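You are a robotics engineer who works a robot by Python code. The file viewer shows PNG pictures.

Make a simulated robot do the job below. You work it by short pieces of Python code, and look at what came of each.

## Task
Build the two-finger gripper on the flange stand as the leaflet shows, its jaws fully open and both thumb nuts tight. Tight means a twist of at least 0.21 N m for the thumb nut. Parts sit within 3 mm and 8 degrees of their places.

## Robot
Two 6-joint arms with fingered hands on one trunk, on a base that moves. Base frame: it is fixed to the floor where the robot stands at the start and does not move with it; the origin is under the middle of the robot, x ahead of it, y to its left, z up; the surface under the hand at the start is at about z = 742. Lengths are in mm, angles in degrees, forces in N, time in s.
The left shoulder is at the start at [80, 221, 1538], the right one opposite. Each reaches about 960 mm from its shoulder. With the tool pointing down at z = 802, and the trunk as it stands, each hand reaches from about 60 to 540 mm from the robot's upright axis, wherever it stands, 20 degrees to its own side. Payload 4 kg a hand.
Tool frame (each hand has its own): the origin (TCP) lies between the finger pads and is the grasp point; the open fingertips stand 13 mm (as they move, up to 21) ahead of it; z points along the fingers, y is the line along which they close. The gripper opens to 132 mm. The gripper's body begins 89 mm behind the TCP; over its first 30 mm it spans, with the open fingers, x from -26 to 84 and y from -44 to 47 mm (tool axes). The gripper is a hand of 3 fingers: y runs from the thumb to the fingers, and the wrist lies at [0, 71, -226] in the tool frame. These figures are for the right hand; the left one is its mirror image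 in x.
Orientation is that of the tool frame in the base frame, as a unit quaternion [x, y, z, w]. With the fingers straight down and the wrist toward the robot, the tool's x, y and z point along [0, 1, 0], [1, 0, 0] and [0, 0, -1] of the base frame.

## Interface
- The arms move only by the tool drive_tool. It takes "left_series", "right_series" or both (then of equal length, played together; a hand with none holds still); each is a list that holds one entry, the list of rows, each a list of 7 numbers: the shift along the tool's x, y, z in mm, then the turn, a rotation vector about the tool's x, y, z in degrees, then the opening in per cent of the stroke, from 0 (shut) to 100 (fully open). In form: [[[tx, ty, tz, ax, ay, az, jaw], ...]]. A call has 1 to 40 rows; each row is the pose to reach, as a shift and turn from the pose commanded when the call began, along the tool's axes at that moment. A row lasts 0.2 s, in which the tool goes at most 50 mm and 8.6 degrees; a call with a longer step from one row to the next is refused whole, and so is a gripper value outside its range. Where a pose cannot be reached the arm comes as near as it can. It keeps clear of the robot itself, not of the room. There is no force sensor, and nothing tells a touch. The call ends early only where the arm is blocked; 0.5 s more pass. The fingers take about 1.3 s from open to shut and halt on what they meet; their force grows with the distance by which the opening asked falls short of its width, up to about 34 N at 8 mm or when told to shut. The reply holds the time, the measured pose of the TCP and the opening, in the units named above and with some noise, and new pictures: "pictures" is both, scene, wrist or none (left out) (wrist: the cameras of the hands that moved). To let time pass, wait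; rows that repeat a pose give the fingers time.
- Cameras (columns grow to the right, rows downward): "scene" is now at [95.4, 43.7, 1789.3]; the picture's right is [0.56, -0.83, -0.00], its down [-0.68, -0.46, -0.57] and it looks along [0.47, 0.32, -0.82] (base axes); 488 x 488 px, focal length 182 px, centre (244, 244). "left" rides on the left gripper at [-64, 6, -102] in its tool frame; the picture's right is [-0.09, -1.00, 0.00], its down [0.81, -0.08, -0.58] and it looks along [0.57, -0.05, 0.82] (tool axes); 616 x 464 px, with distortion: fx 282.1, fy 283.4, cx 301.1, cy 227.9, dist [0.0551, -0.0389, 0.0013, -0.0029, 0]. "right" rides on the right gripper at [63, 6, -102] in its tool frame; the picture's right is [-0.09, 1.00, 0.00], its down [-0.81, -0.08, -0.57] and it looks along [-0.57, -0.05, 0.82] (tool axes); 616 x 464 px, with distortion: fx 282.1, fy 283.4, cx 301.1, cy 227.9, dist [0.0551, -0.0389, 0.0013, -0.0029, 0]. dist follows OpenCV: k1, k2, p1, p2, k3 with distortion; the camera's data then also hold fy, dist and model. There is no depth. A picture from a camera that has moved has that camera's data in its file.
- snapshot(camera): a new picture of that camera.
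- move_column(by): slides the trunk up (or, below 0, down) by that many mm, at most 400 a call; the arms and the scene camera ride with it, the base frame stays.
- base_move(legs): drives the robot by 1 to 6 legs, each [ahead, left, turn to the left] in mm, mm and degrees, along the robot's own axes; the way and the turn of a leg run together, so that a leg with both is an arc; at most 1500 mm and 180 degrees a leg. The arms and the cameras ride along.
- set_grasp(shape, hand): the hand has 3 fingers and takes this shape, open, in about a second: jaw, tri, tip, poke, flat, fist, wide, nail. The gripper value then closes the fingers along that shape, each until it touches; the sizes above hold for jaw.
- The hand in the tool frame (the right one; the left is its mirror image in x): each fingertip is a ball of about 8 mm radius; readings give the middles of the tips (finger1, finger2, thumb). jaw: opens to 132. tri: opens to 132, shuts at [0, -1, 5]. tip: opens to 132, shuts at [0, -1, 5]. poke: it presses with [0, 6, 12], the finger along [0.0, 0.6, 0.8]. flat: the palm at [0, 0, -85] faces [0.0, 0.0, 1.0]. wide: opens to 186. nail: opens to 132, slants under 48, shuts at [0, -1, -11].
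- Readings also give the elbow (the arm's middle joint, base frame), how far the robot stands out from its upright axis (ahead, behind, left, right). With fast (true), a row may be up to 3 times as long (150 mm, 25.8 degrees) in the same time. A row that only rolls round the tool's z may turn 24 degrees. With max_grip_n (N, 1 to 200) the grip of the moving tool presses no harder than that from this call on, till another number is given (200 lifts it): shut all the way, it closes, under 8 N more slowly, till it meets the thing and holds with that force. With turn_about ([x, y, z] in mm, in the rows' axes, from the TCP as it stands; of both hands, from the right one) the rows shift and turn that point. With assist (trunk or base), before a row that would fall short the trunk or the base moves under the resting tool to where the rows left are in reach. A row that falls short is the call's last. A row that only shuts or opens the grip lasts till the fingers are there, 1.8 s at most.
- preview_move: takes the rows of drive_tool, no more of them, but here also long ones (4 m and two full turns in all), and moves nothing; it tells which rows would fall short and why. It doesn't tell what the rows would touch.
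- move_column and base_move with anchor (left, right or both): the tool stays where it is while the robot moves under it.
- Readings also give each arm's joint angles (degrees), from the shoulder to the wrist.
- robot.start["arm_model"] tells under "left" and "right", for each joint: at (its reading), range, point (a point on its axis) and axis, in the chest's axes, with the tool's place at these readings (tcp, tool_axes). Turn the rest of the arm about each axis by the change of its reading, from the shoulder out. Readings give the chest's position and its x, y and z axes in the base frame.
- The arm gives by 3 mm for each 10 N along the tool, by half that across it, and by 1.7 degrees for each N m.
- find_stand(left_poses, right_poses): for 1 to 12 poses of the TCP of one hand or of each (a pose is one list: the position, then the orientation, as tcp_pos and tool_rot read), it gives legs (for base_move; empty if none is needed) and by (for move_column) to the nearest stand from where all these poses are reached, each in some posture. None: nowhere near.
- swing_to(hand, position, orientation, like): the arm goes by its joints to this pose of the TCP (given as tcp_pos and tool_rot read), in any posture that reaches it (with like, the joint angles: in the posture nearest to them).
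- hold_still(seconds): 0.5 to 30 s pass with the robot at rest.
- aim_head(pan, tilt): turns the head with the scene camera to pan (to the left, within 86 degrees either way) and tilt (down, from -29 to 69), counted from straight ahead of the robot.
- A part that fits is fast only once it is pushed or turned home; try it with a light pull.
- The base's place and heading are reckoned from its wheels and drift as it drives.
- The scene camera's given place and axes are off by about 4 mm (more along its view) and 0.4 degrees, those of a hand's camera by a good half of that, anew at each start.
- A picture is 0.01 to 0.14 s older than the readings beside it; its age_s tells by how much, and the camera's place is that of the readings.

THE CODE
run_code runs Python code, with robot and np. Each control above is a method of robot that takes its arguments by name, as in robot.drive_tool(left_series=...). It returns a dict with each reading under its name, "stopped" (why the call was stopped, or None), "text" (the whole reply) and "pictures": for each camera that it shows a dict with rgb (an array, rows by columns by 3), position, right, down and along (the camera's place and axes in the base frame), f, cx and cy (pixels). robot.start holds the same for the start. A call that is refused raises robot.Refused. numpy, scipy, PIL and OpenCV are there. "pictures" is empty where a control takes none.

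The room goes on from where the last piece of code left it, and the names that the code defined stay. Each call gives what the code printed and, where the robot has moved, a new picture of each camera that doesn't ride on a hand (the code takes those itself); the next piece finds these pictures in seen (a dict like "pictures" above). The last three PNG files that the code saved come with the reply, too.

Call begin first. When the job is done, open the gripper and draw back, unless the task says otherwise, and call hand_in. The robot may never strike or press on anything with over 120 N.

Request:
begin()

```text
The code runs in /workdir/runs/start0.
time: 0.0
left_tcp_pos: [316.2, 715.2, 1004.9]
left_tool_rot: [0.707, 0.708, -0.001, 0.001]
left_finger_gap: 131.7
left_shape: jaw
left_fingertips: [[-11.9, 74.2, 5.0], [11.7, 73.3, 4.5], [-0.6, -75.1, 4.6]]
left_joint angles: [58.2, 32.8, 0.0, 61.7, -36.4, -113.4, -67.4]
left_elbow: [204.6, 420.8, 1244.3]
right_tcp_pos: [613.6, -44.1, 971.5]
right_tool_rot: [0.706, 0.708, -0.002, 0.0]
right_finger_gap: 131.9
right_shape: jaw
right_fingertips: [[12.0, 74.7, 4.7], [-12.1, 74.3, 4.5], [0.1, -74.9, 3.5]]
right_joint angles: [-16.2, 47.1, 0.0, 30.4, 11.5, -115.8, 17.6]
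right_elbow: [367.8, -136.0, 1309.2]
trunk travel left (down, up): [-791.0, 49.0]
robot x, y, heading: [-1.0, 1.3, -0.3]
stands out: [747.0, 290.0, 768.0, 307.0]
chest position: [4.9, 2.8, 1538.2]
chest axes: [[1.0, 0.0, -0.0029], [0.0, 1.0, -0.0018], [0.0029, 0.0018, 1.0]]
head pan, tilt: [33.8, 55.2]
at 0 s; pictures: scene
```

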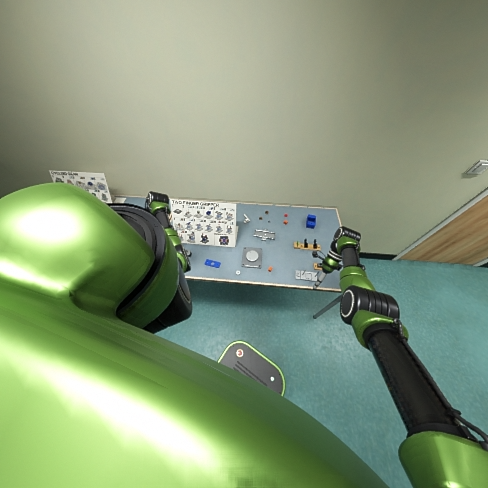

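```python
import json
from PIL import Image
s=robot.start
print(s.keys())
print(s['text'])
print(s['arm_model'])
for c in ['scene','left','right']:
    r=robot.snapshot(camera=c)
    p=r['pictures'][c]
    print(c,{k:v for k,v in p.items() if k!='rgb'})
    im=Image.fromarray(p['rgb'])
    if c=='scene': im=im.crop((130,170,370,320)).resize((1440,900),Image.LANCZOS)
    else: im=im.resize((1232,928),Image.LANCZOS)
    im.save(c+'.png')
```

```text
dict_keys(['stopped', 'text', 'time', 'left_tcp_pos', 'left_tool_rot', 'left_finger_gap', 'left_shape', 'left_fingertips', 'left_joint angles', 'left_elbow', 'right_tcp_pos', 'right_tool_rot', 'right_finger_gap', 'right_shape', 'right_fingertips', 'right_joint angles', 'right_elbow', 'trunk travel left (down, up)', 'robot x, y, heading', 'stands out', 'chest position', 'chest axes', 'head pan, tilt', 'pictures', 'arm_model'])
time: 0.0
left_tcp_pos: [316.2, 715.2, 1004.9]
left_tool_rot: [0.707, 0.708, -0.001, 0.001]
left_finger_gap: 131.7
left_shape: jaw
left_fingertips: [[-11.9, 74.2, 5.0], [11.7, 73.3, 4.5], [-0.6, -75.1, 4.6]]
left_joint angles: [58.2, 32.8, 0.0, 61.7, -36.4, -113.4, -67.4]
left_elbow: [204.6, 420.8, 1244.3]
right_tcp_pos: [613.6, -44.1, 971.5]
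right_tool_rot: [0.706, 0.708, -0.002, 0.0]
right_finger_gap: 131.9
right_shape: jaw
right_fingertips: [[12.0, 74.7, 4.7], [-12.1, 74.3, 4.5], [0.1, -74.9, 3.5]]
right_joint angles: [-16.2, 47.1, 0.0, 30.4, 11.5, -115.8, 17.6]
right_elbow: [367.8, -136.0, 1309.2]
trunk travel left (down, up): [-791.0, 49.0]
robot x, y, heading: [-1.0, 1.3, -0.3]
stands out: [747.0, 290.0, 768.0, 307.0]
chest position: [4.9, 2.8, 1538.2]
chest axes: [[1.0, 0.0, -0.0029], [0.0, 1.0, -0.0018], [0.0029, 0.0018, 1.0]]
head pan, tilt: [33.8, 55.2]
{'left': {'at': [58.23, 32.81, 0.0, 61.69, -36.44, -113.35, -67.39], 'range': [[-107.0, 107.0], [-66.0, 124.0], [0.0, 0.0], [2.0, 147.0], [-164.0, 164.0], [-115.0, 115.0], [-172.0, 172.0]], 'point': [[75.3, 217.8, 104.4], [75.6, 218.0, 0.8], [108.0, 270.0, -93.6], [200.2, 418.4, -293.1], [259.3, 513.7, -322.0], [381.3, 710.8, -303.1], [336.6, 710.9, -356.9]], 'axis': [[-0.0029, -0.0018, 1.0], [0.8502, -0.5265, 0.0015], [0.0, 0.0, 0.0], [0.8502, -0.5265, 0.0015], [-0.5246, -0.8474, -0.0815], [0.7102, -0.3828, -0.5909], [0.639, -0.0018, 0.7692]], 'slides': [False, False, False, False, False, False, False], 'tcp': [311.7, 711.4, -529.0], 'tool_axes': [[-0.0003, 1.0, 0.0025], [1.0, 0.0003, 0.0049], [0.0049, 0.0025, -1.0]]}, 'right': {'at': [-16.22, 47.07, 0.0, 30.42, 11.52, -115.79, 17.62], 'range': [[-107.0, 107.0], [-66.0, 124.0], [0.0, 0.0], [2.0, 147.0], [-164.0, 164.0], [-115.0, 115.0], [-172.0, 172.0]], 'point': [[75.3, -223.9, 103.6], [75.6, -223.7, -0.1], [154.9, -200.5, -76.4], [364.7, -139.3, -226.7], [459.6, -111.7, -287.1], [677.7, -48.1, -336.8], [633.0, -48.0, -390.6]], 'axis': [[0.0029, 0.0018, -1.0], [0.2794, -0.9602, -0.001], [0.0, 0.0, 0.0], [0.2794, -0.9602, -0.001], [0.938, 0.2731, -0.2135], [0.2328, -0.9526, -0.196], [-0.6394, 0.002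, -0.7689]], 'slides': [False, False, False, False, False, False, False], 'tcp': [608.0, -47.5, -562.7], 'tool_axes': [[-0.0001, 1.0, 0.0026], [1.0, 0.0001, 0.0044], [0.0044, 0.0026, -1.0]]}}
scene {'position': array([  95.4,   43.7, 1789.3]), 'right': array([ 5.567e-01, -8.307e-01, -1.000e-04]), 'down': array([-0.6836, -0.4581, -0.5681]), 'along': array([ 0.4719,  0.3163, -0.8229]), 'f': 181.5, 'cx': 244.0, 'cy': 244.0, 'age_s': 0.116}
left {'position': array([ 323.4,  652.4, 1106. ]), 'right': array([-9.958e-01, -9.160e-02,  3.000e-04]), 'down': array([-0.0748,  0.8156,  0.5738]), 'along': array([-0.0528,  0.5714, -0.819 ]), 'f': 282.1, 'cx': 301.1, 'cy': 227.9, 'fy': 283.4, 'dist': array([ 0.0551, -0.0389,  0.0013, -0.0029,  0.    ]), 'model': 'radial', 'age_s': 0.117}
right {'position': array([ 620.7,   19.4, 1073.2]), 'right': array([ 0.9958, -0.0914, -0.0021]), 'down': array([-0.0735, -0.8136,  0.5767]), 'along': array([-0.0544, -0.5741, -0.817 ]), 'f': 282.1, 'cx': 301.1, 'cy': 227.9, 'fy': 283.4, 'dist': array([ 0.0551, -0.0389,  0.0013, -0.0029,  0.    ]), 'model': 'radial', 'age_s': 0.112}
at 0 s; pictures: scene.png, left.png, right.png
```

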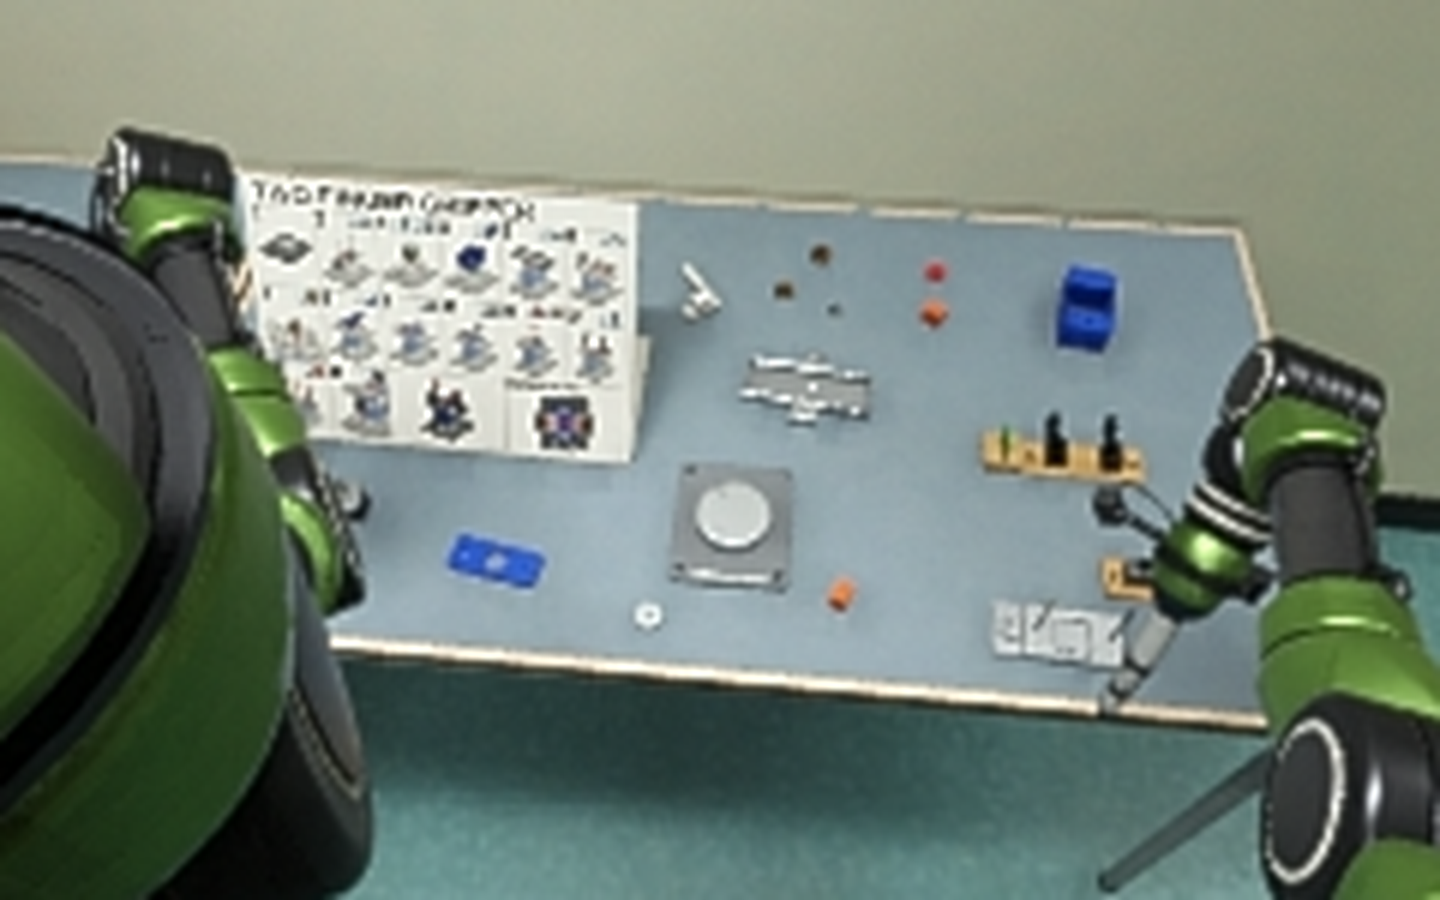

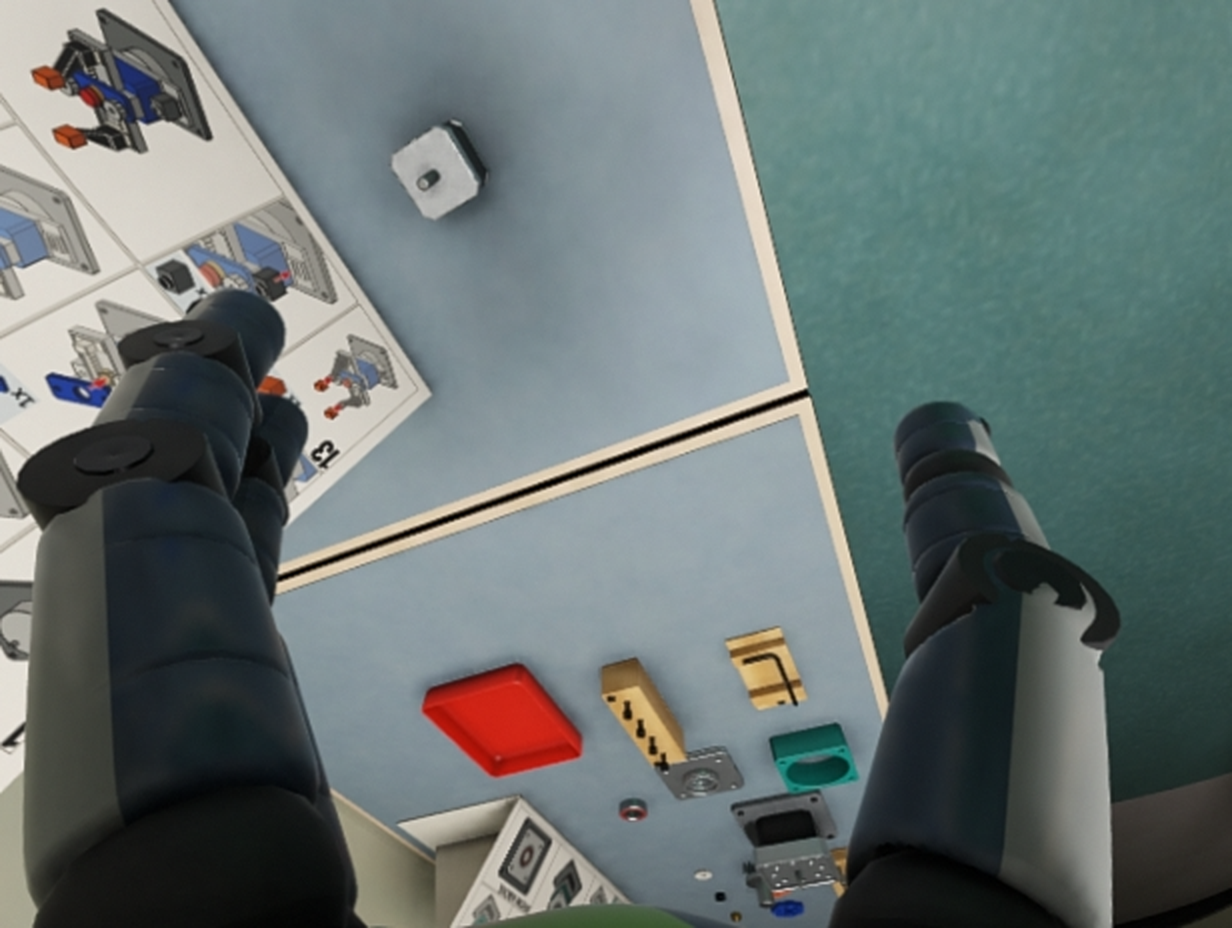

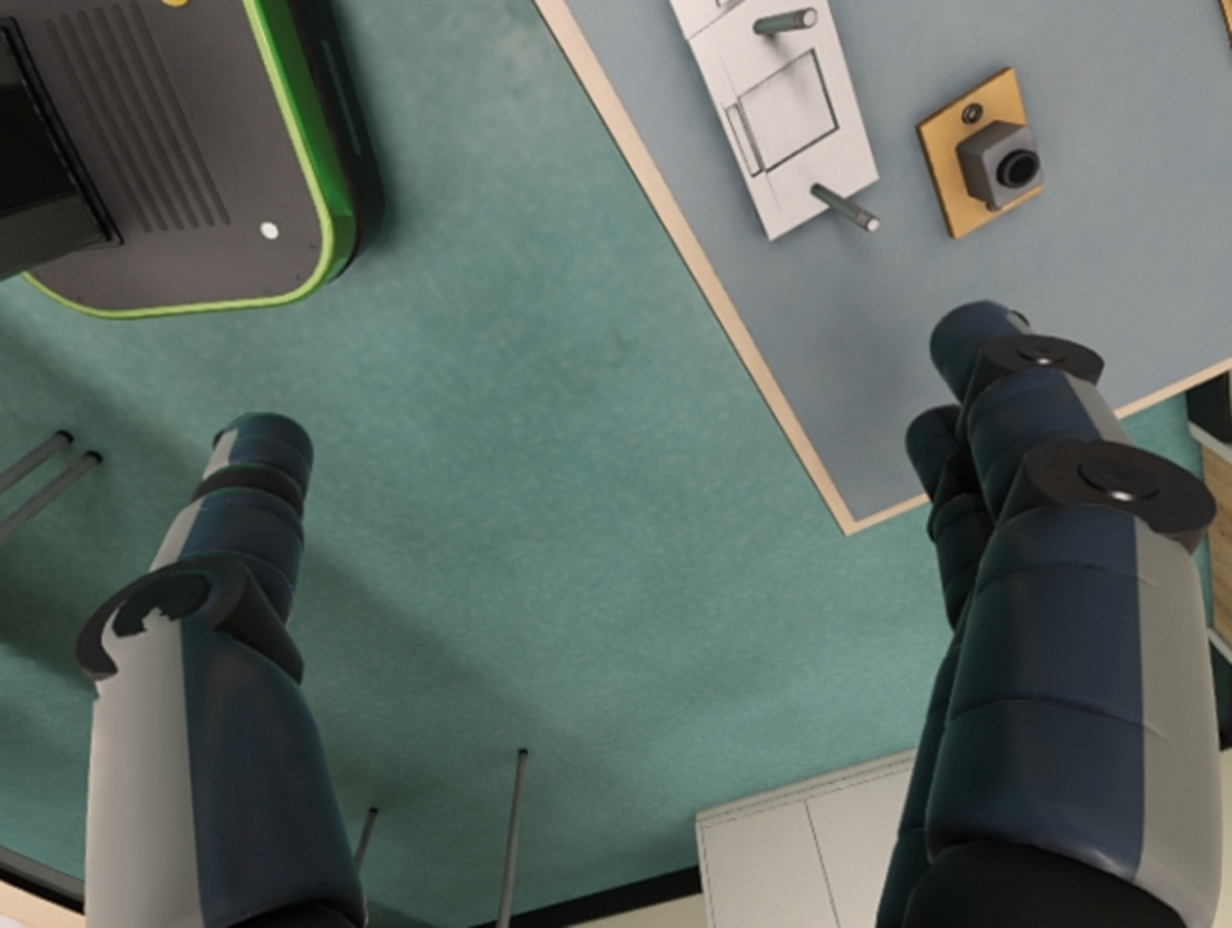

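```python
import time, cv2, pickle
from scipy.spatial.transform import Rotation as Rot
np.set_printoptions(precision=2,suppress=True,linewidth=160)
def K_of(p): return np.array([[p['f'],0,p['cx']],[0,p.get('fy',p['f']),p['cy']],[0,0,1.]])
def D_of(p): return np.array(p.get('dist',np.zeros(5)),float)
def Rc(p):
    M=np.array([p['right'],p['down'],p['along']],float).T
    U,_,Vt=np.linalg.svd(M); return U@Vt
def ray(p,uv):
    uv=np.array(uv,float).reshape(-1,1,2)
    n=cv2.undistortPointsIter(uv,K_of(p),D_of(p),None,None,(cv2.TERM_CRITERIA_COUNT|cv2.TERM_CRITERIA_EPS,50,1e-9)).reshape(-1,2)
    d=np.c_[n,np.ones(len(n))]@Rc(p).T
    return d/np.linalg.norm(d,axis=1)[:,None]
def onz(p,uv,z):
    d=ray(p,uv); o=np.array(p['position'])
    return np.squeeze(o+d*((z-o[2])/d[:,2])[:,None])
def proj(p,X):
    X=np.array(X,float).reshape(-1,3)
    c=(X-np.array(p['position']))@Rc(p)
    x=c[:,0]/c[:,2]; y=c[:,1]/c[:,2]; k1,k2,p1,p2,k3=D_of(p); r2=x*x+y*y
    f=1+k1*r2+k2*r2**2+k3*r2**3
    xd=x*f+2*p1*x*y+p2*(r2+2*x*x); yd=y*f+p1*(r2+2*y*y)+2*p2*x*y
    u=p['f']*xd+p['cx']; v=p.get('fy',p['f'])*yd+p['cy']
    bad=(c[:,2]<=1)|((r2>2.6)&(k1!=0))
    u[bad]=-1e4; v[bad]=-1e4
    return np.squeeze(np.c_[u,v])
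def tri(obs):
    A=np.zeros((3,3));b=np.zeros(3)
    for p,uv in obs:
        d=ray(p,uv)[0];M=np.eye(3)-np.outer(d,d);A+=M;b+=M@np.array(p['position'])
    X=np.linalg.solve(A,b)
    return X,[np.round(proj(p,X)-np.array(uv),1) for p,uv in obs]
ps=robot.snapshot(camera='scene')['pictures']['scene']
def sc(u,v): return (130+u/6-0.5,170+v/6-0.5)
for n,(u,v) in dict(e1=(340,645),e2=(1250,725),b1=(640,200),b2=(1245,230),stand=(733,520),motor=(350,500),blue=(497,562),house=(1087,320),base=(1060,635),rack=(1060,460),link=(805,390),leafL=(310,445),leafR=(632,462)).items():
    print(n,onz(ps,sc(u,v),742))
```

```text
e1 [287.88 606.51 742.  ]
e2 [ 728.54 -205.22  742.  ]
b1 [1005.19  731.9   742.  ]
b2 [1413.65   17.09  742.  ]
stand [642.27 348.43 742.  ]
motor [423.37 722.27 742.  ]
blue [454.32 533.46 742.  ]
house [1141.89  133.15  742.  ]
base [714.62 -10.06 742.  ]
rack [921.42  76.94 742.  ]
link [845.37 374.18 742.  ]
leafL [452.76 814.33 742.  ]
leafR [643.   487.42 742.  ]
at 0 s; pictures: none, as the robot has not moved
```

```python
r=robot.base_move(legs=[[0,0,28.8]])
print(r['text'])
r=robot.aim_head(pan=0,tilt=55)
print(r['text'])
p=r['pictures']['scene']
Image.fromarray(p['rgb']).resize((1464,1464),Image.LANCZOS).save('scene.png')
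```

```text
time: 2.0
left_tcp_pos: [-52.4, 780.6, 1004.3]
left_tool_rot: [0.517, 0.856, -0.001, 0.0]
left_finger_gap: 131.7
left_shape: jaw
left_fingertips: [[-11.9, 74.2, 5.0], [11.7, 73.3, 4.5], [-0.6, -75.1, 4.6]]
left_joint angles: [58.2, 32.9, 0.0, 61.5, -36.5, -113.4, -67.4]
left_elbow: [-17.4, 467.0, 1244.7]
right_tcp_pos: [565.0, 246.2, 973.9]
right_tool_rot: [0.517, 0.856, -0.002, -0.001]
right_finger_gap: 131.9
right_shape: jaw
right_fingertips: [[12.0, 74.7, 4.7], [-12.1, 74.3, 4.5], [0.1, -74.9, 3.5]]
right_joint angles: [-16.2, 47.2, 0.0, 30.2, 11.5, -115.8, 17.7]
right_elbow: [389.7, 51.4, 1310.0]
trunk travel left (down, up): [-791.0, 49.0]
robot x, y, heading: [-1.9, -0.2, 27.9]
stands out: [748.0, 290.0, 767.0, 308.0]
chest position: [2.6, 3.7, 1538.1]
chest axes: [[0.8842, 0.467, -0.0032], [-0.467, 0.8842, -0.0012], [0.0022, 0.0025, 1.0]]
head pan, tilt: [33.8, 55.2]
time: 3.4
left_tcp_pos: [-53.4, 780.7, 1004.7]
left_tool_rot: [0.517, 0.856, -0.001, 0.0]
left_finger_gap: 131.7
left_shape: jaw
left_fingertips: [[-11.9, 74.2, 5.0], [11.7, 73.3, 4.5], [-0.6, -75.1, 4.6]]
left_joint angles: [58.2, 32.9, 0.0, 61.5, -36.5, -113.4, -67.4]
left_elbow: [-17.4, 467.0, 1244.7]
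right_tcp_pos: [564.0, 247.8, 972.4]
right_tool_rot: [0.517, 0.856, -0.002, -0.001]
right_finger_gap: 131.9
right_shape: jaw
right_fingertips: [[12.0, 74.7, 4.7], [-12.1, 74.3, 4.5], [0.1, -74.9, 3.5]]
right_joint angles: [-16.3, 47.2, 0.0, 30.3, 11.5, -115.8, 17.7]
right_elbow: [389.7, 51.4, 1310.0]
trunk travel left (down, up): [-791.0, 49.0]
robot x, y, heading: [-1.9, -0.1, 27.9]
stands out: [747.0, 290.0, 768.0, 307.0]
chest position: [3.4, 5.1, 1538.7]
chest axes: [[0.8845, 0.4666, -0.0029], [-0.4666, 0.8845, -0.0018], [0.0017, 0.003, 1.0]]
head pan, tilt: [0.1, 55.0]
at 3 s; pictures: scene, scene.png
```

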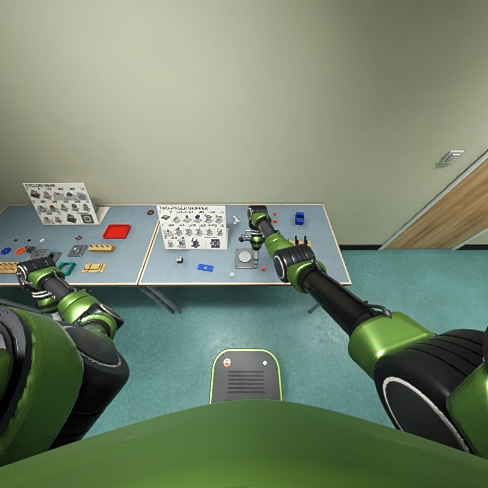

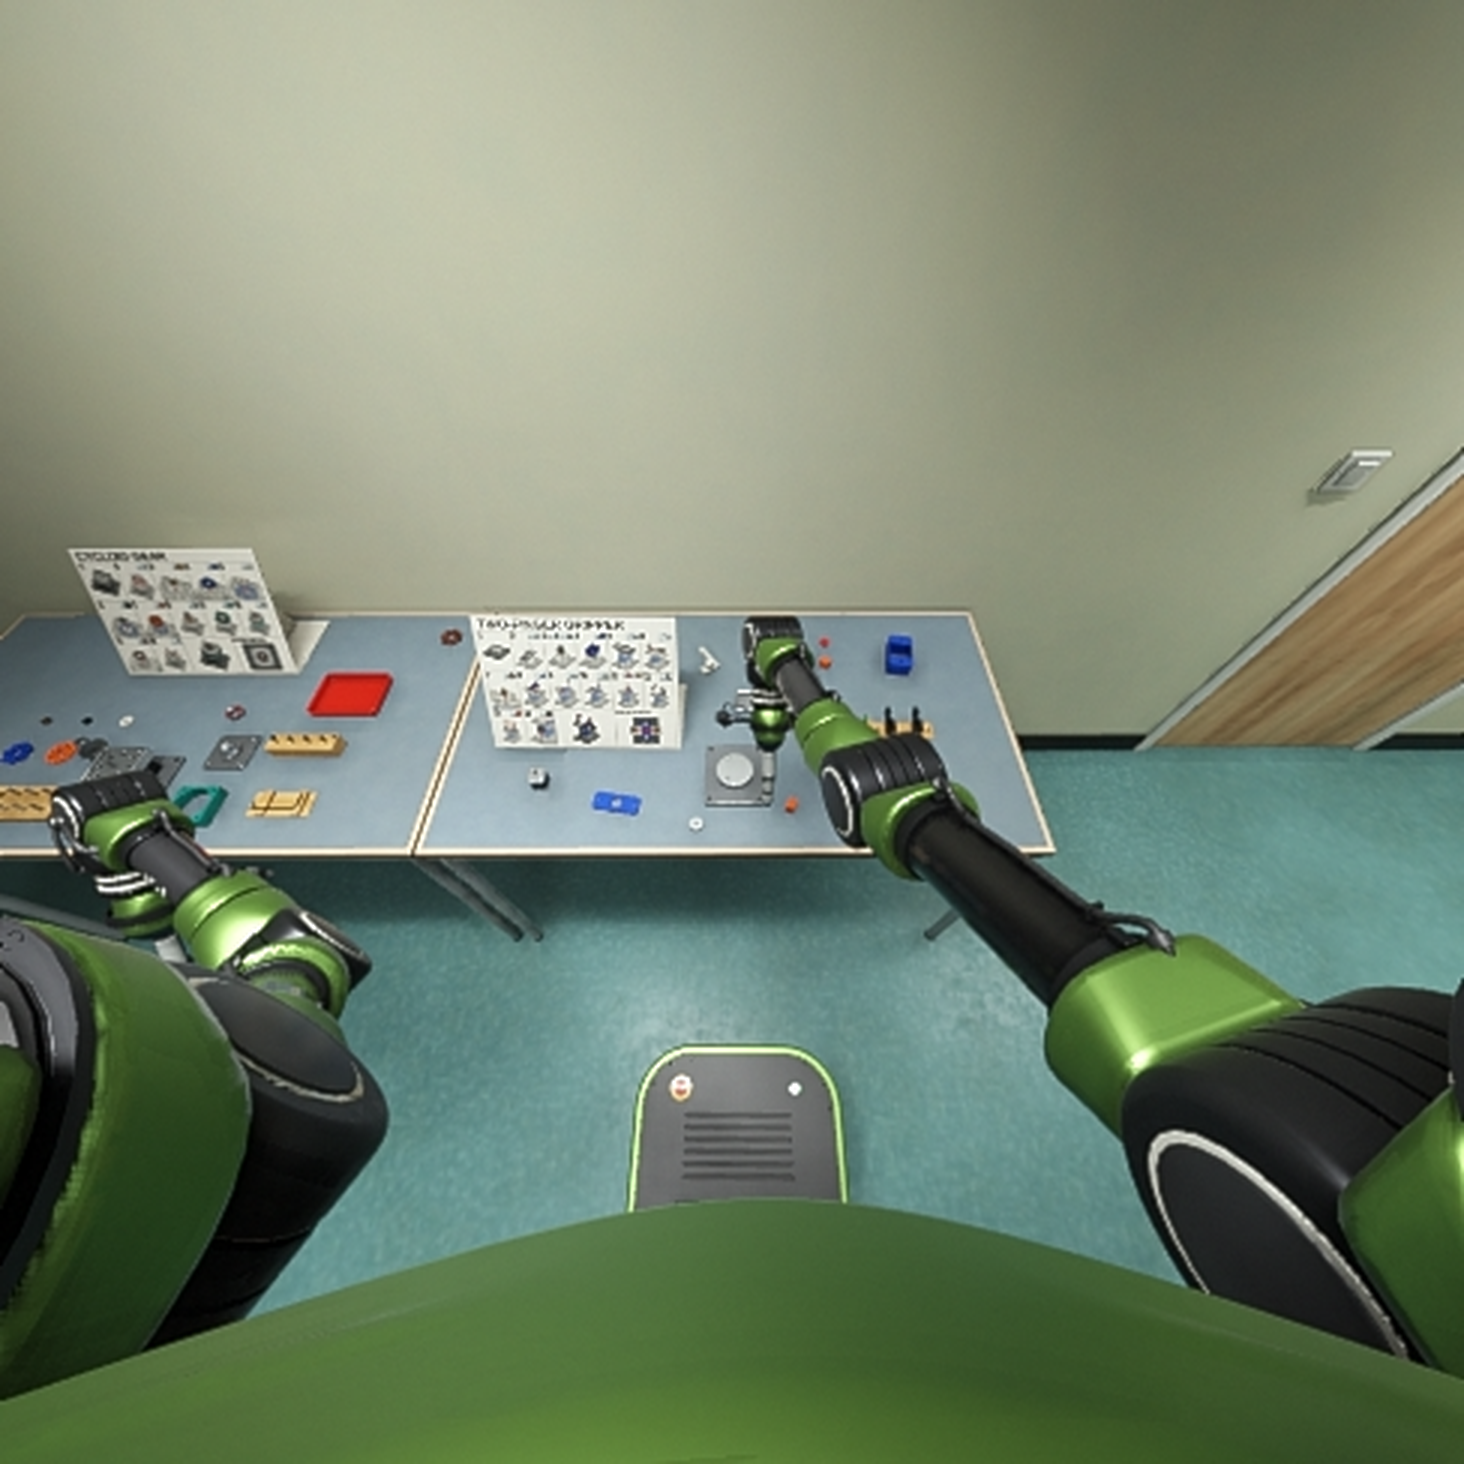

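```python
from scipy.optimize import least_squares
from scipy.spatial.transform import Slerp
TH=28.0
RW=Rot.from_euler('z',TH,degrees=True).as_matrix()   # W->base
def toW(v): return RW.T@np.array(v,float)
def toB(v): return RW@np.array(v,float)
def picW(p):
    q=dict(p)
    for k in ['position','right','down','along']: q[k]=toW(p[k])
    return q
LAST={}
def note_(r):
    LAST.clear(); LAST.update({k:v for k,v in r.items() if k!='pictures'}); return r
def pose(h,r=None):
    r=r or LAST
    return toW(r[h+'_tcp_pos']), RW.T@Rot.from_quat(r[h+'_tool_rot']).as_matrix()
AM=robot.start['arm_model']
def fk(h,q):
    m=AM[h]; T=np.eye(4); pts=[]
    for i in range(7):
        p0=np.array(m['point'][i]); pts.append(T[:3,:3]@p0+T[:3,3])
        if i==2: continue
        a=np.array(m['axis'][i]); a=a/np.linalg.norm(a)
        R=Rot.from_rotvec(a*np.radians(q[i]-m['at'][i])).as_matrix()
        A=np.eye(4);A[:3,:3]=R;A[:3,3]=p0-R@p0; T=T@A
    return T[:3,:3]@np.array(m['tcp'])+T[:3,3], T[:3,:3]@np.array(m['tool_axes']).T, pts
def chest(r=None):
    r=r or LAST
    return toW(r['chest position']), RW.T@np.array(r['chest axes']).T
def ik(h,p,R,q0=None,ch=None):
    cp,cR=ch or chest()
    pl=cR.T@(np.array(p)-cp); Rl=cR.T@R
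    m=AM[h]; idx=[0,1,3,4,5,6]
    lo=np.array([m['range'][i][0] for i in idx]); hi=np.array([m['range'][i][1] for i in idx])
    q0=np.array(LAST[h+'_joint angles'] if q0 is None else q0,float)
    def full(x): q=np.zeros(7); q[idx]=x; return q
    def f(x):
        a,b,_=fk(h,full(x)); return np.r_[a-pl, 200*Rot.from_matrix(b@Rl.T).as_rotvec()]
    s=least_squares(f,np.clip(q0[idx],lo+.01,hi-.01),bounds=(lo,hi),max_nfev=60)
    return full(s.x), np.linalg.norm(s.fun)
def Rdown(yaw,tilt=0,roll=0):
    # tool y points to azimuth yaw (W); then turned about tool x by tilt, about tool y by roll
    y=np.array([np.cos(np.radians(yaw)),np.sin(np.radians(yaw)),0]); z=np.array([0,0,-1.]); x=np.cross(y,z)
    return np.c_[x,y,z]@Rot.from_euler('XY',[tilt,roll],degrees=True).as_matrix()
P=[];Cc=[]
for i in range(6):
    r=note_(robot.snapshot(camera='right')); P.append(r['right_tcp_pos']); Cc.append(np.r_[r['pictures']['right']['position'],r['pictures']['right']['along']*100])
    print(r['right_tcp_pos'],r['right_tool_rot'],Cc[-1],r['right_joint angles'],r['time'])
for h in ['left','right']:
    p,R=pose(h); print(p,'\n',R); print(ik(h,p,R))
for yaw in range(-180,180,30):
    q,e=ik('right',[500,-50,850],Rdown(yaw),q0=[0,50,0,60,0,-60,0],ch=(np.array([0,0,1400.]),np.eye(3)))
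    print(yaw,q,round(e,1))
```

```text
Traceback (most recent call last):
  File "code4", line 48, in <module>
    r=note_(robot.snapshot(camera='right')); P.append(r['right_tcp_pos']); Cc.append(np.r_[r['pictures']['right']['position'],r['pictures']['right']['along']*100])
                                                      ~^^^^^^^^^^^^^^^^^
KeyError: 'right_tcp_pos'
at 3 s; pictures: none, as the robot has not moved
```

```python
r=robot.snapshot(camera='right'); print(r.keys(), r['text'])
for i in range(6):
    r=note_(robot.hold_still(seconds=0.5)); pp=robot.snapshot(camera='right')['pictures']['right']
    print(r['right_tcp_pos'],r['right_tool_rot'],np.r_[pp['position'],pp['along']*100],r['right_joint angles'],r['time'])
for h in ['left','right']:
    p,R=pose(h); print(p,'\n',R); print(ik(h,p,R))
for yaw in range(-180,180,30):
    q,e=ik('right',[500,-50,850],Rdown(yaw),q0=[0,50,0,60,0,-60,0],ch=(np.array([0,0,1400.]),np.eye(3)))
    print(yaw,q,round(e,1))
```

```text
dict_keys(['stopped', 'text', 'taken', 'pictures']) taken
[564.0, 247.9, 972.5] [0.517, 0.856, -0.001, 0.0] [ 539.9   306.9  1074.5    21.85  -53.55  -81.58] [-16.3, 47.2, 0.0, 30.3, 11.5, -115.8, 17.7] 3.9
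[564.0, 247.9, 972.5] [0.517, 0.856, -0.001, 0.0] [ 539.9   306.9  1074.5    21.85  -53.55  -81.58] [-16.3, 47.2, 0.0, 30.3, 11.5, -115.8, 17.7] 4.4
[564.0, 247.9, 972.5] [0.517, 0.856, -0.001, 0.0] [ 539.9   306.9  1074.5    21.84  -53.55  -81.58] [-16.3, 47.2, 0.0, 30.3, 11.5, -115.8, 17.7] 4.9
[564.0, 247.9, 972.5] [0.517, 0.856, -0.001, 0.0] [ 539.9   306.9  1074.5    21.84  -53.55  -81.58] [-16.3, 47.2, 0.0, 30.3, 11.5, -115.8, 17.7] 5.4
[564.0, 247.9, 972.5] [0.517, 0.856, -0.001, 0.0] [ 539.9   306.9  1074.5    21.84  -53.55  -81.58] [-16.3, 47.2, 0.0, 30.3, 11.5, -115.8, 17.7] 6.0
[564.0, 247.9, 972.5] [0.517, 0.856, -0.001, 0.0] [ 539.9   306.9  1074.5    21.84  -53.55  -81.58] [-16.3, 47.2, 0.0, 30.3, 11.5, -115.8, 17.7] 6.5
[ 319.37  714.39 1004.7 ] 
 [[ 0.  1. -0.]
 [ 1. -0. -0.]
 [-0. -0. -1.]]
(array([  58.16,   33.49,    0.  ,   60.02,  -36.38, -112.7 ,  -66.9 ]), np.float64(1.2991732184215527e-13))
[614.36 -45.9  972.5 ] 
 [[ 0.  1. -0.]
 [ 1. -0. -0.]
 [-0. -0. -1.]]
(array([ -16.31,   49.55,    0.  ,   25.23,   11.36, -113.3 ,   17.26]), np.float64(4.574773711895666e-13))
-180 [-13.05  -1.8    0.   103.82  12.93 -58.92 172.  ] 87.1
-150 [-20.82   1.35   0.   103.07   6.45 -65.11 170.2 ] 0.0
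-120 [-16.08   3.81   0.   100.2   27.45 -74.88 135.84] 0.0
-90 [-13.59   8.62   0.    94.28  38.62 -91.51 108.71] 0.0
-60 [ -13.69   14.27    0.     86.76   40.67 -109.03   84.77] 0.0
-30 [ -16.76   15.52    0.     82.63   32.99 -115.     60.2 ] 36.2
0 [ -20.44   13.67    0.     81.84   16.46 -115.     28.88] 77.7
30 [ -22.77   12.96    0.     81.9    -6.02 -115.    -10.43] 87.0
60 [ -25.78   14.71    0.     82.02  -26.12 -115.    -46.34] 59.3
90 [ -29.74   16.17    0.     83.65  -38.41 -115.    -73.12] 7.0
120 [ -31.13   11.35    0.     90.71  -40.75 -100.08  -97.09] 0.0
150 [ -29.93    5.94    0.     97.63  -34.14  -82.5  -122.02] 0.0
at 6 s; pictures: scene
```

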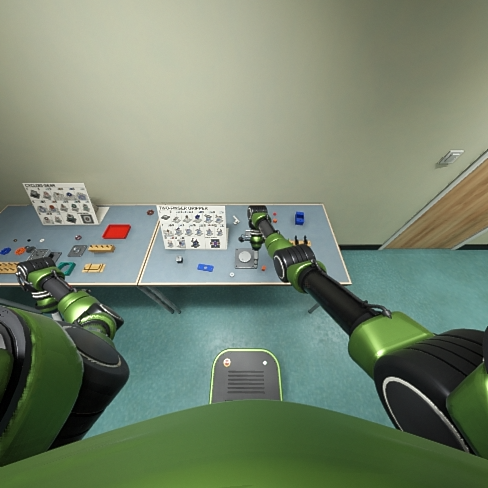

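```python
VC={}; JAW={'left':100.,'right':100.}
def sync(h=None):
    for k in ([h] if h else ['left','right']): VC[k]=pose(k)
def mkrows(h,wps,step=30,astep=7.5,jaw=None):
    p0,R0=VC[h]; rows=[]; pa,Ra=p0,R0; ja=JAW[h]
    for w in wps:
        p=np.array(w[0],float) if w[0] is not None else pa; R=w[1] if len(w)>1 and w[1] is not None else Ra
        j=w[2] if len(w)>2 and w[2] is not None else (jaw if jaw is not None else ja)
        rv=Rot.from_matrix(Ra.T@R).as_rotvec()
        n=int(max(1,np.ceil(np.linalg.norm(p-pa)/step-1e-6),np.ceil(np.degrees(np.linalg.norm(rv))/astep-1e-6)))
        for i in range(1,n+1):
            t=i/n; rows.append((pa+(p-pa)*t, Ra@Rot.from_rotvec(rv*t).as_matrix(), j))
        pa,Ra,ja=p,R,j
    return rows
def rel(h,rows):
    p0,R0=VC[h]
    return [[*map(float,R0.T@(p-p0)),*map(float,np.degrees(Rot.from_matrix(R0.T@R).as_rotvec())),float(j)] for p,R,j in rows]
def err(h):
    p,R=pose(h); return p-VC[h][0], np.degrees(Rot.from_matrix(R@VC[h][1].T).as_rotvec())
def path(h,wps,step=30,astep=7.5,jaw=None,s=True,quiet=False,**kw):
    if s: sync(h)
    rows=mkrows(h,wps,step,astep,jaw)
    while rows:
        # keep each call under 150 deg of turn
        n=min(len(rows),40)
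        while n>1 and max(np.degrees(Rot.from_matrix(VC[h][1].T@x[1]).magnitude()) for x in rows[:n])>160: n-=1
        part,rows=rows[:n],rows[n:]
        r=note_(robot.drive_tool(**{h+'_series':[rel(h,part)]},pictures='none',**kw))
        VC[h]=(part[-1][0],part[-1][1]); JAW[h]=part[-1][2]
        if r['stopped']:
            print('STOPPED',r['stopped']); print(r['text']); raise RuntimeError('stopped')
    if not quiet: st(h)
    return r
def st(h):
    p,R=pose(h); e,a=err(h)
    print(h,'p',p,'err',e,a,'gap',LAST[h+'_finger_gap'],'q',np.round(LAST[h+'_joint angles']).astype(int),'chz',LAST['chest position'][2])
def goto(h,p=None,R=None,jaw=None,**kw): return path(h,[(p,R,jaw)],**kw)
def prev(h,wps):
    sync(h); rows=mkrows(h,wps,100,20)
    return robot.preview_move(**{h+'_series':[rel(h,rows)]})['text']
def swing(h,p,R,like=None):
    kw={} if like is None else dict(like=[float(x) for x in like])
    r=note_(robot.swing_to(hand=h,position=[float(x) for x in toB(p)],orientation=[float(x) for x in Rot.from_matrix(RW@R).as_quat()],**kw))
    VC[h]=(np.array(p,float),R)
    if r['stopped']: print('STOPPED',r['text'])
    st(h)
PICS={}
def snap(c,name=None):
    p=picW(robot.snapshot(camera=c)['pictures'][c])
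    if c!='scene': p['tcp']=pose(c)
    if name: PICS[name]=p
    return p
def show(p,fn='a.png',k=2,box=None,rot=0):
    im=Image.fromarray(p['rgb'] if isinstance(p,dict) else p)
    if box: im=im.crop(box)
    im=im.resize((int(im.width*k),int(im.height*k)),Image.BICUBIC)
    if rot: im=im.rotate(rot,expand=True)
    im.save(fn)
sync()
print(prev('left',[([450,330,1020],Rdown(-90))]))
print(prev('right',[([520,-250,1000],Rdown(90))]))
```

```text
every row is in reach
left fingertips at the last pose, as now bent (base frame): [[267.0, 431.0, 1016.0], [288.0, 442.0, 1016.0], [208.0, 568.0, 1017.0]]
right hand would fall short: row 1, 2, 3, 4, 5 (row 1: joint 5 at its end (1 is at the shoulder); short by 44.0 mm and 17.0 degrees; another posture of the arm reaches the last pose; with assist the robot looks for a place from which the rows are in reach)
right fingertips at the last pose, as now bent (base frame): [[529.0, 81.0, 996.0], [551.0, 92.0, 996.0], [610.0, -45.0, 997.0]]
at 6 s; pictures: scene
```

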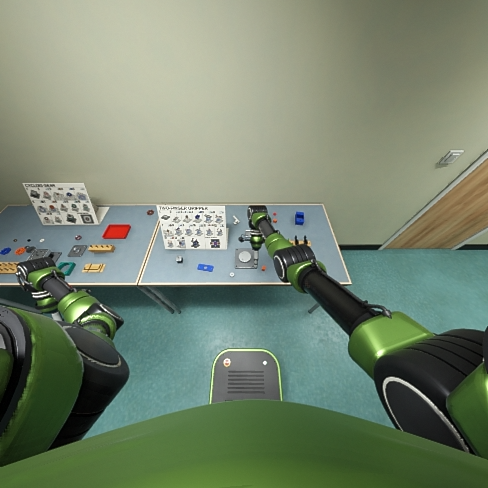

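```python
goto('left',[450,330,1020],Rdown(-90))
q,e=ik('right',[500,-250,1000],Rdown(110),q0=[0,20,0,90,-40,-100,-90]); print(q,e)
swing('right',[500,-250,1000],Rdown(110),like=q)
goto('left',[560,310,1020],Rdown(-90,0,15))
print(pose('left')[1])
p=snap('left'); show(p,'a.png'); print(p['along'])
show(snap('right'),'b.png')
```

```text
left p [ 451.24  328.51 1019.4 ] err [ 1.24 -1.49 -0.6 ] [ 0.11 -0.03 -0.09] gap 131.7 q [   6    0    0  111  -41 -102 -108] chz 1537.9
[  -5.89    3.38    0.    102.97  -38.69  -93.63 -111.31] 2.1720131192745175e-13
right p [ 500.69 -249.68  999.  ] err [ 0.69  0.32 -1.  ] [ 0.23 -0.02 -0.1 ] gap 131.9 q [  -6    3    0  103  -38  -94 -112] chz 1537.4
left p [ 558.17  310.84 1020.7 ] err [-1.83  0.84  0.7 ] [0.03 0.17 0.5 ] gap 131.7 q [  3   7   0 102 -39 -91 -94] chz 1537.4
[[ 0.97  0.01  0.26]
 [ 0.01 -1.    0.  ]
 [ 0.26 -0.   -0.97]]
[ 0.76  0.06 -0.64]
at 15 s; pictures: scene, a.png, b.png
```

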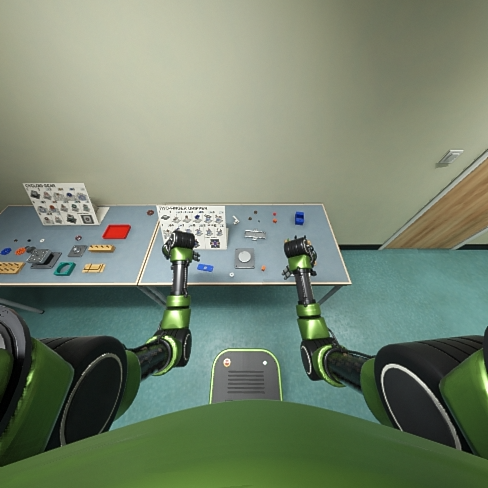

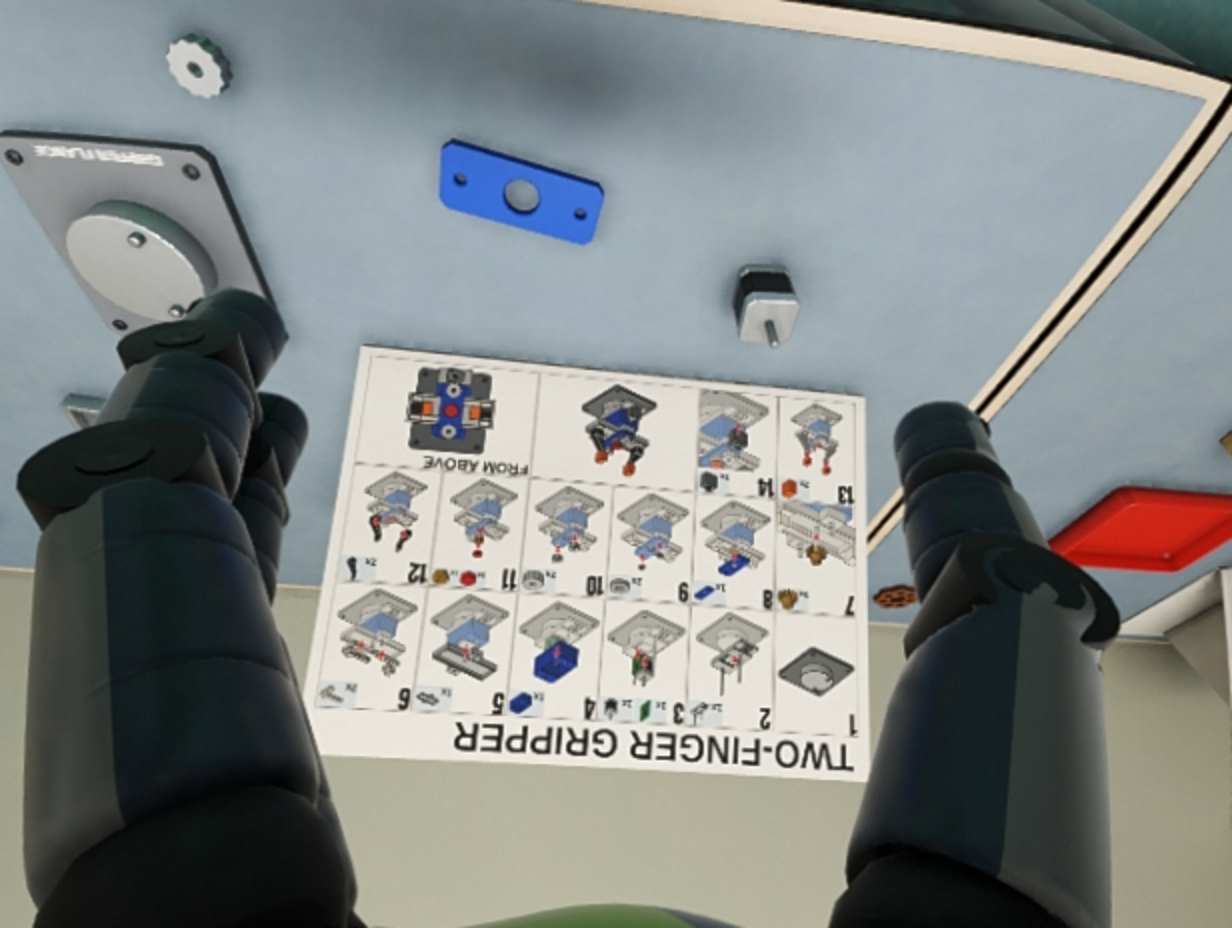

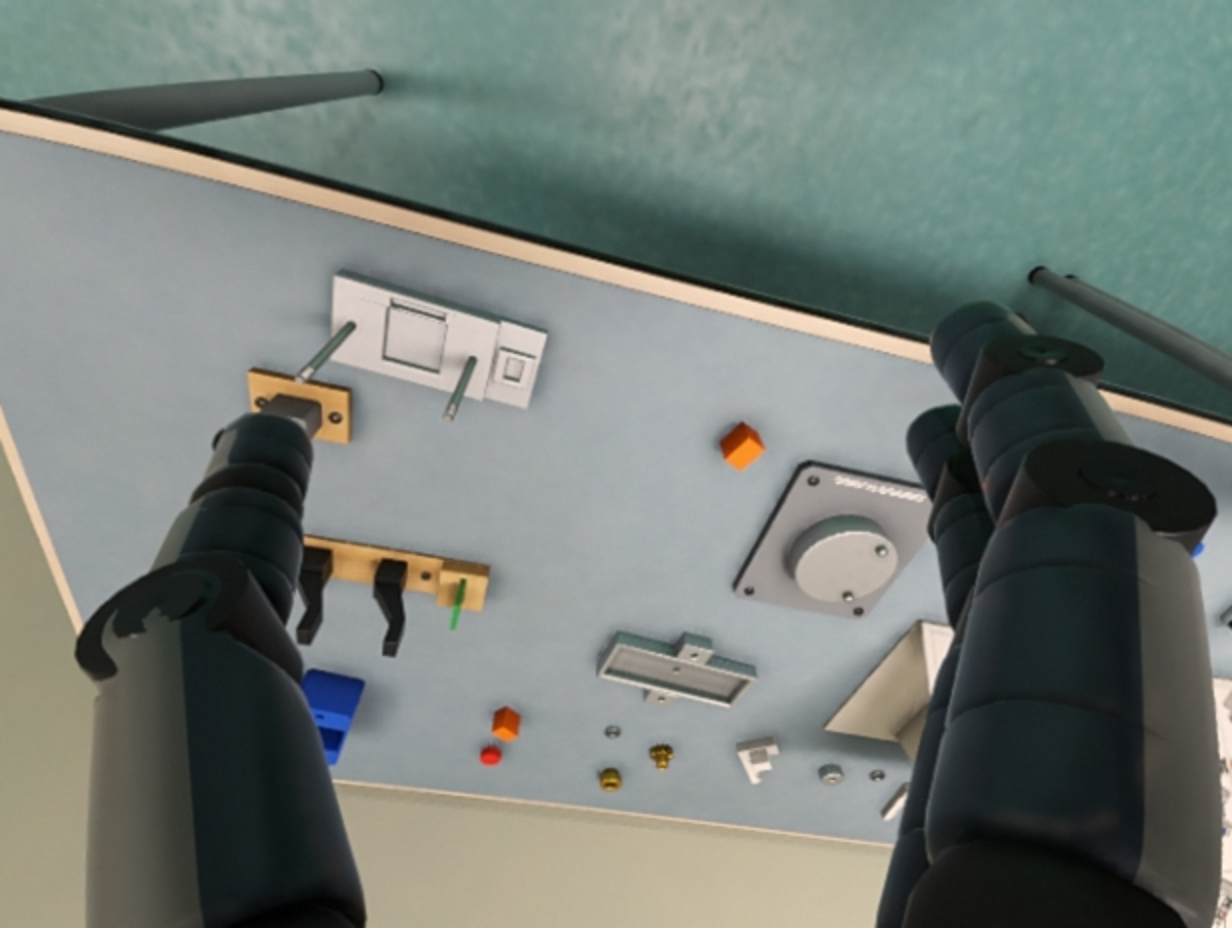

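```python
pl=snap('left','leaf0'); ps=snap('scene')
h2=lambda u,v,k=2:((u+.5)/k-.5,(v+.5)/k-.5)
BR=tri([(pl,h2(361,346)),(ps,h2(681,748,3))]);BL=tri([(pl,h2(865,395)),(ps,h2(497,748,3))]);TL=tri([(pl,h2(868,781)),(ps,h2(472,617,3))])
print(BR,BL,TL)
print(onz(pl,h2(361,346),742),onz(pl,h2(865,395),742))
```

```text
(array([804.08, 119.33, 723.7 ]), [array([0.3, 1. ]), array([0.1, 0.2])]) (array([786.53, 542.02, 749.2 ]), [array([-3.7,  1.3]), array([-0.8,  0.4])]) (array([ 945.23,  543.63, 1003.18]), [array([-4.8, -0.5]), array([-1.1,  0.2])])
[786.05 128.17 742.  ] [789.22 551.73 742.  ]
at 15 s; pictures: none, as the robot has not moved
```

```python
goto('left',[450,330,1100],Rdown(-90,0,20))
goto('right',[480,-250,1100],Rdown(110))
r=note_(robot.base_move(legs=[[250,0,0]])); print(r['stopped'],r['robot x, y, heading'])
r=note_(robot.move_column(by=-100)); print(r['text'])
sync(); st('left'); st('right')
pl=snap('left'); show(pl,'a.png',rot=180)
```

```text
left p [ 449.82  332.21 1099.3 ] err [-0.18  2.21 -0.7 ] [-0.18 -0.12 -0.52] gap 131.7 q [   8   -8    0  131  -36  -94 -104] chz 1537.6
right p [ 479.11 -248.29 1100.5 ] err [-0.89  1.71  0.5 ] [ 0.23 -0.02 -0.1 ] gap 131.9 q [  -6    5    0  119  -41 -107 -122] chz 1537.6
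None [223.4, 116.9, 27.9]
time: 22.7
left_tcp_pos: [469.2, 625.0, 998.7]
left_tool_rot: [0.956, 0.234, 0.17, -0.041]
left_finger_gap: 131.7
left_shape: jaw
left_fingertips: [[-11.9, 74.2, 5.0], [11.7, 73.3, 4.5], [-0.6, -75.1, 4.6]]
left_joint angles: [8.5, -8.5, 0.0, 130.8, -36.5, -94.6, -103.6]
left_elbow: [184.1, 341.5, 1060.8]
right_tcp_pos: [765.5, 124.4, 1000.7]
right_tool_rot: [-0.405, 0.914, 0.001, 0.0]
right_finger_gap: 131.9
right_shape: jaw
right_fingertips: [[12.0, 74.7, 4.7], [-12.1, 74.3, 4.5], [0.1, -74.9, 3.5]]
right_joint angles: [-6.0, 5.0, 0.0, 119.1, -40.8, -107.4, -122.6]
right_elbow: [456.9, 2.1, 1067.0]
trunk travel left (down, up): [-691.0, 149.0]
robot x, y, heading: [223.6, 117.0, 27.9]
stands out: [521.0, 290.0, 420.0, 332.0]
chest position: [229.4, 121.8, 1438.9]
chest axes: [[0.8849, 0.4658, -0.0021], [-0.4658, 0.8849, -0.0002], [0.0018, 0.0012, 1.0]]
head pan, tilt: [0.1, 55.0]
left p [707.7  331.57 998.7 ] err [0. 0. 0.] [0. 0. 0.] gap 131.7 q [   8   -8    0  131  -36  -95 -104] chz 1438.9
right p [ 734.3  -249.54 1000.7 ] err [0. 0. 0.] [0. 0. 0.] gap 131.9 q [  -6    5    0  119  -41 -107 -123] chz 1438.9
at 23 s; pictures: scene, a.png
```

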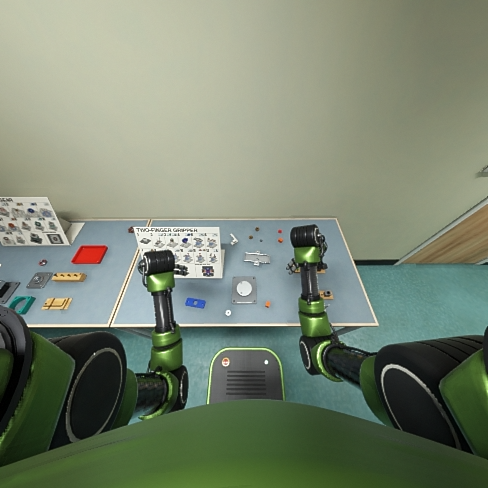

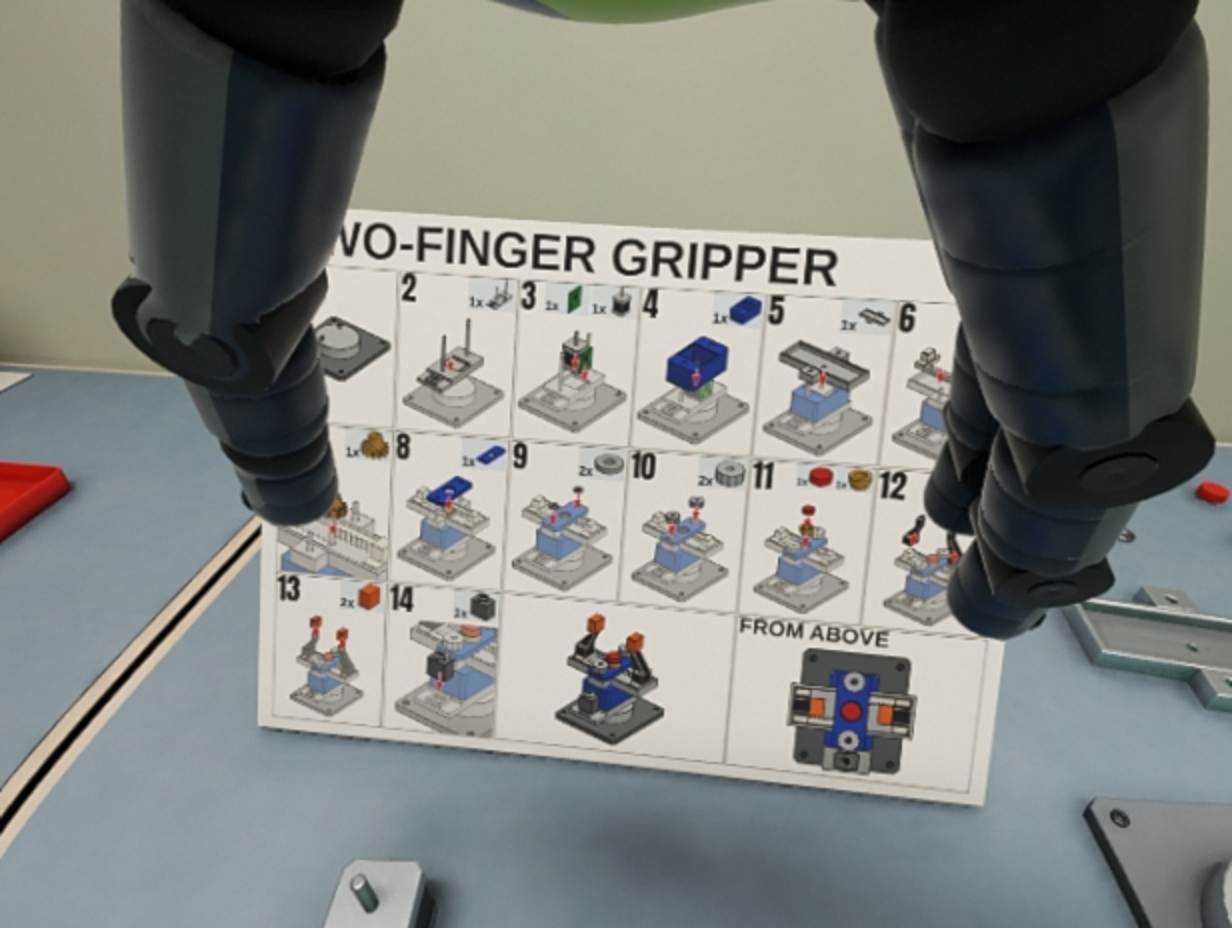

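```python
A=pl
goto('left',[700,400,960],Rdown(-90,0,30))
B=snap('left')
sift=cv2.SIFT_create()
def feats(p,k=2):
    g=cv2.cvtColor(cv2.resize(p['rgb'],None,fx=k,fy=k,interpolation=cv2.INTER_CUBIC),cv2.COLOR_RGB2GRAY)
    kp,d=sift.detectAndCompute(g,None); return (np.array([x.pt for x in kp])+.5)/k-.5,d
def match(A,B):
    a,da=feats(A); b,db=feats(B)
    m=cv2.BFMatcher().knnMatch(da,db,k=2)
    m=[x[0] for x in m if x[0].distance<.7*x[1].distance]
    return a[[x.queryIdx for x in m]],b[[x.trainIdx for x in m]]
a,b=match(A,B)
X=[];E=[]
for u,v in zip(a,b):
    x,e=tri([(A,u),(B,v)]); X.append(x);E.append(np.abs(e).max())
X=np.array(X);E=np.array(E)
ok=(E<1.5)&(X[:,0]>770)&(X[:,0]<980)&(X[:,1]>130)&(X[:,1]<550)&(X[:,2]>755)
Y=X[ok]
for i in range(4):
    c=Y.mean(0); n=np.linalg.svd(Y-c)[2][2]; d=(Y-c)@n; Y=Y[np.abs(d)<2.5*d.std()]
n=n*np.sign(n[2]); print(len(Y),c,n,d.std(),np.median(E[ok]))
LN=n; LC=c
def onplane(p,uv,c,n):
    d=ray(p,uv); o=p['position']; return np.squeeze(o+d*(((c-o)@n)/(d@n))[:,None])
r180=lambda u,v,k=2:(615-((u+.5)/k-.5),463-((v+.5)/k-.5))
print(onplane(A,r180(258,725),c,n),onplane(A,r180(983,806),c,n),onplane(A,r180(350,210),c,n))
show(B,'a.png',rot=180)
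```

```text
left p [698.85 398.   959.4 ] err [-1.15 -2.   -0.6 ] [-0.07  0.03  0.02] gap 131.7 q [  24  -15    0  127  -27  -71 -103] chz 1438.6
655 [870.31 376.37 878.33] [-0.87  0.02  0.48] 0.6941613386504819 0.4
[795.81 558.24 736.23] [788.06 128.2  739.73] [ 943.01  505.04 1004.53]
at 24 s; pictures: scene, a.png
```

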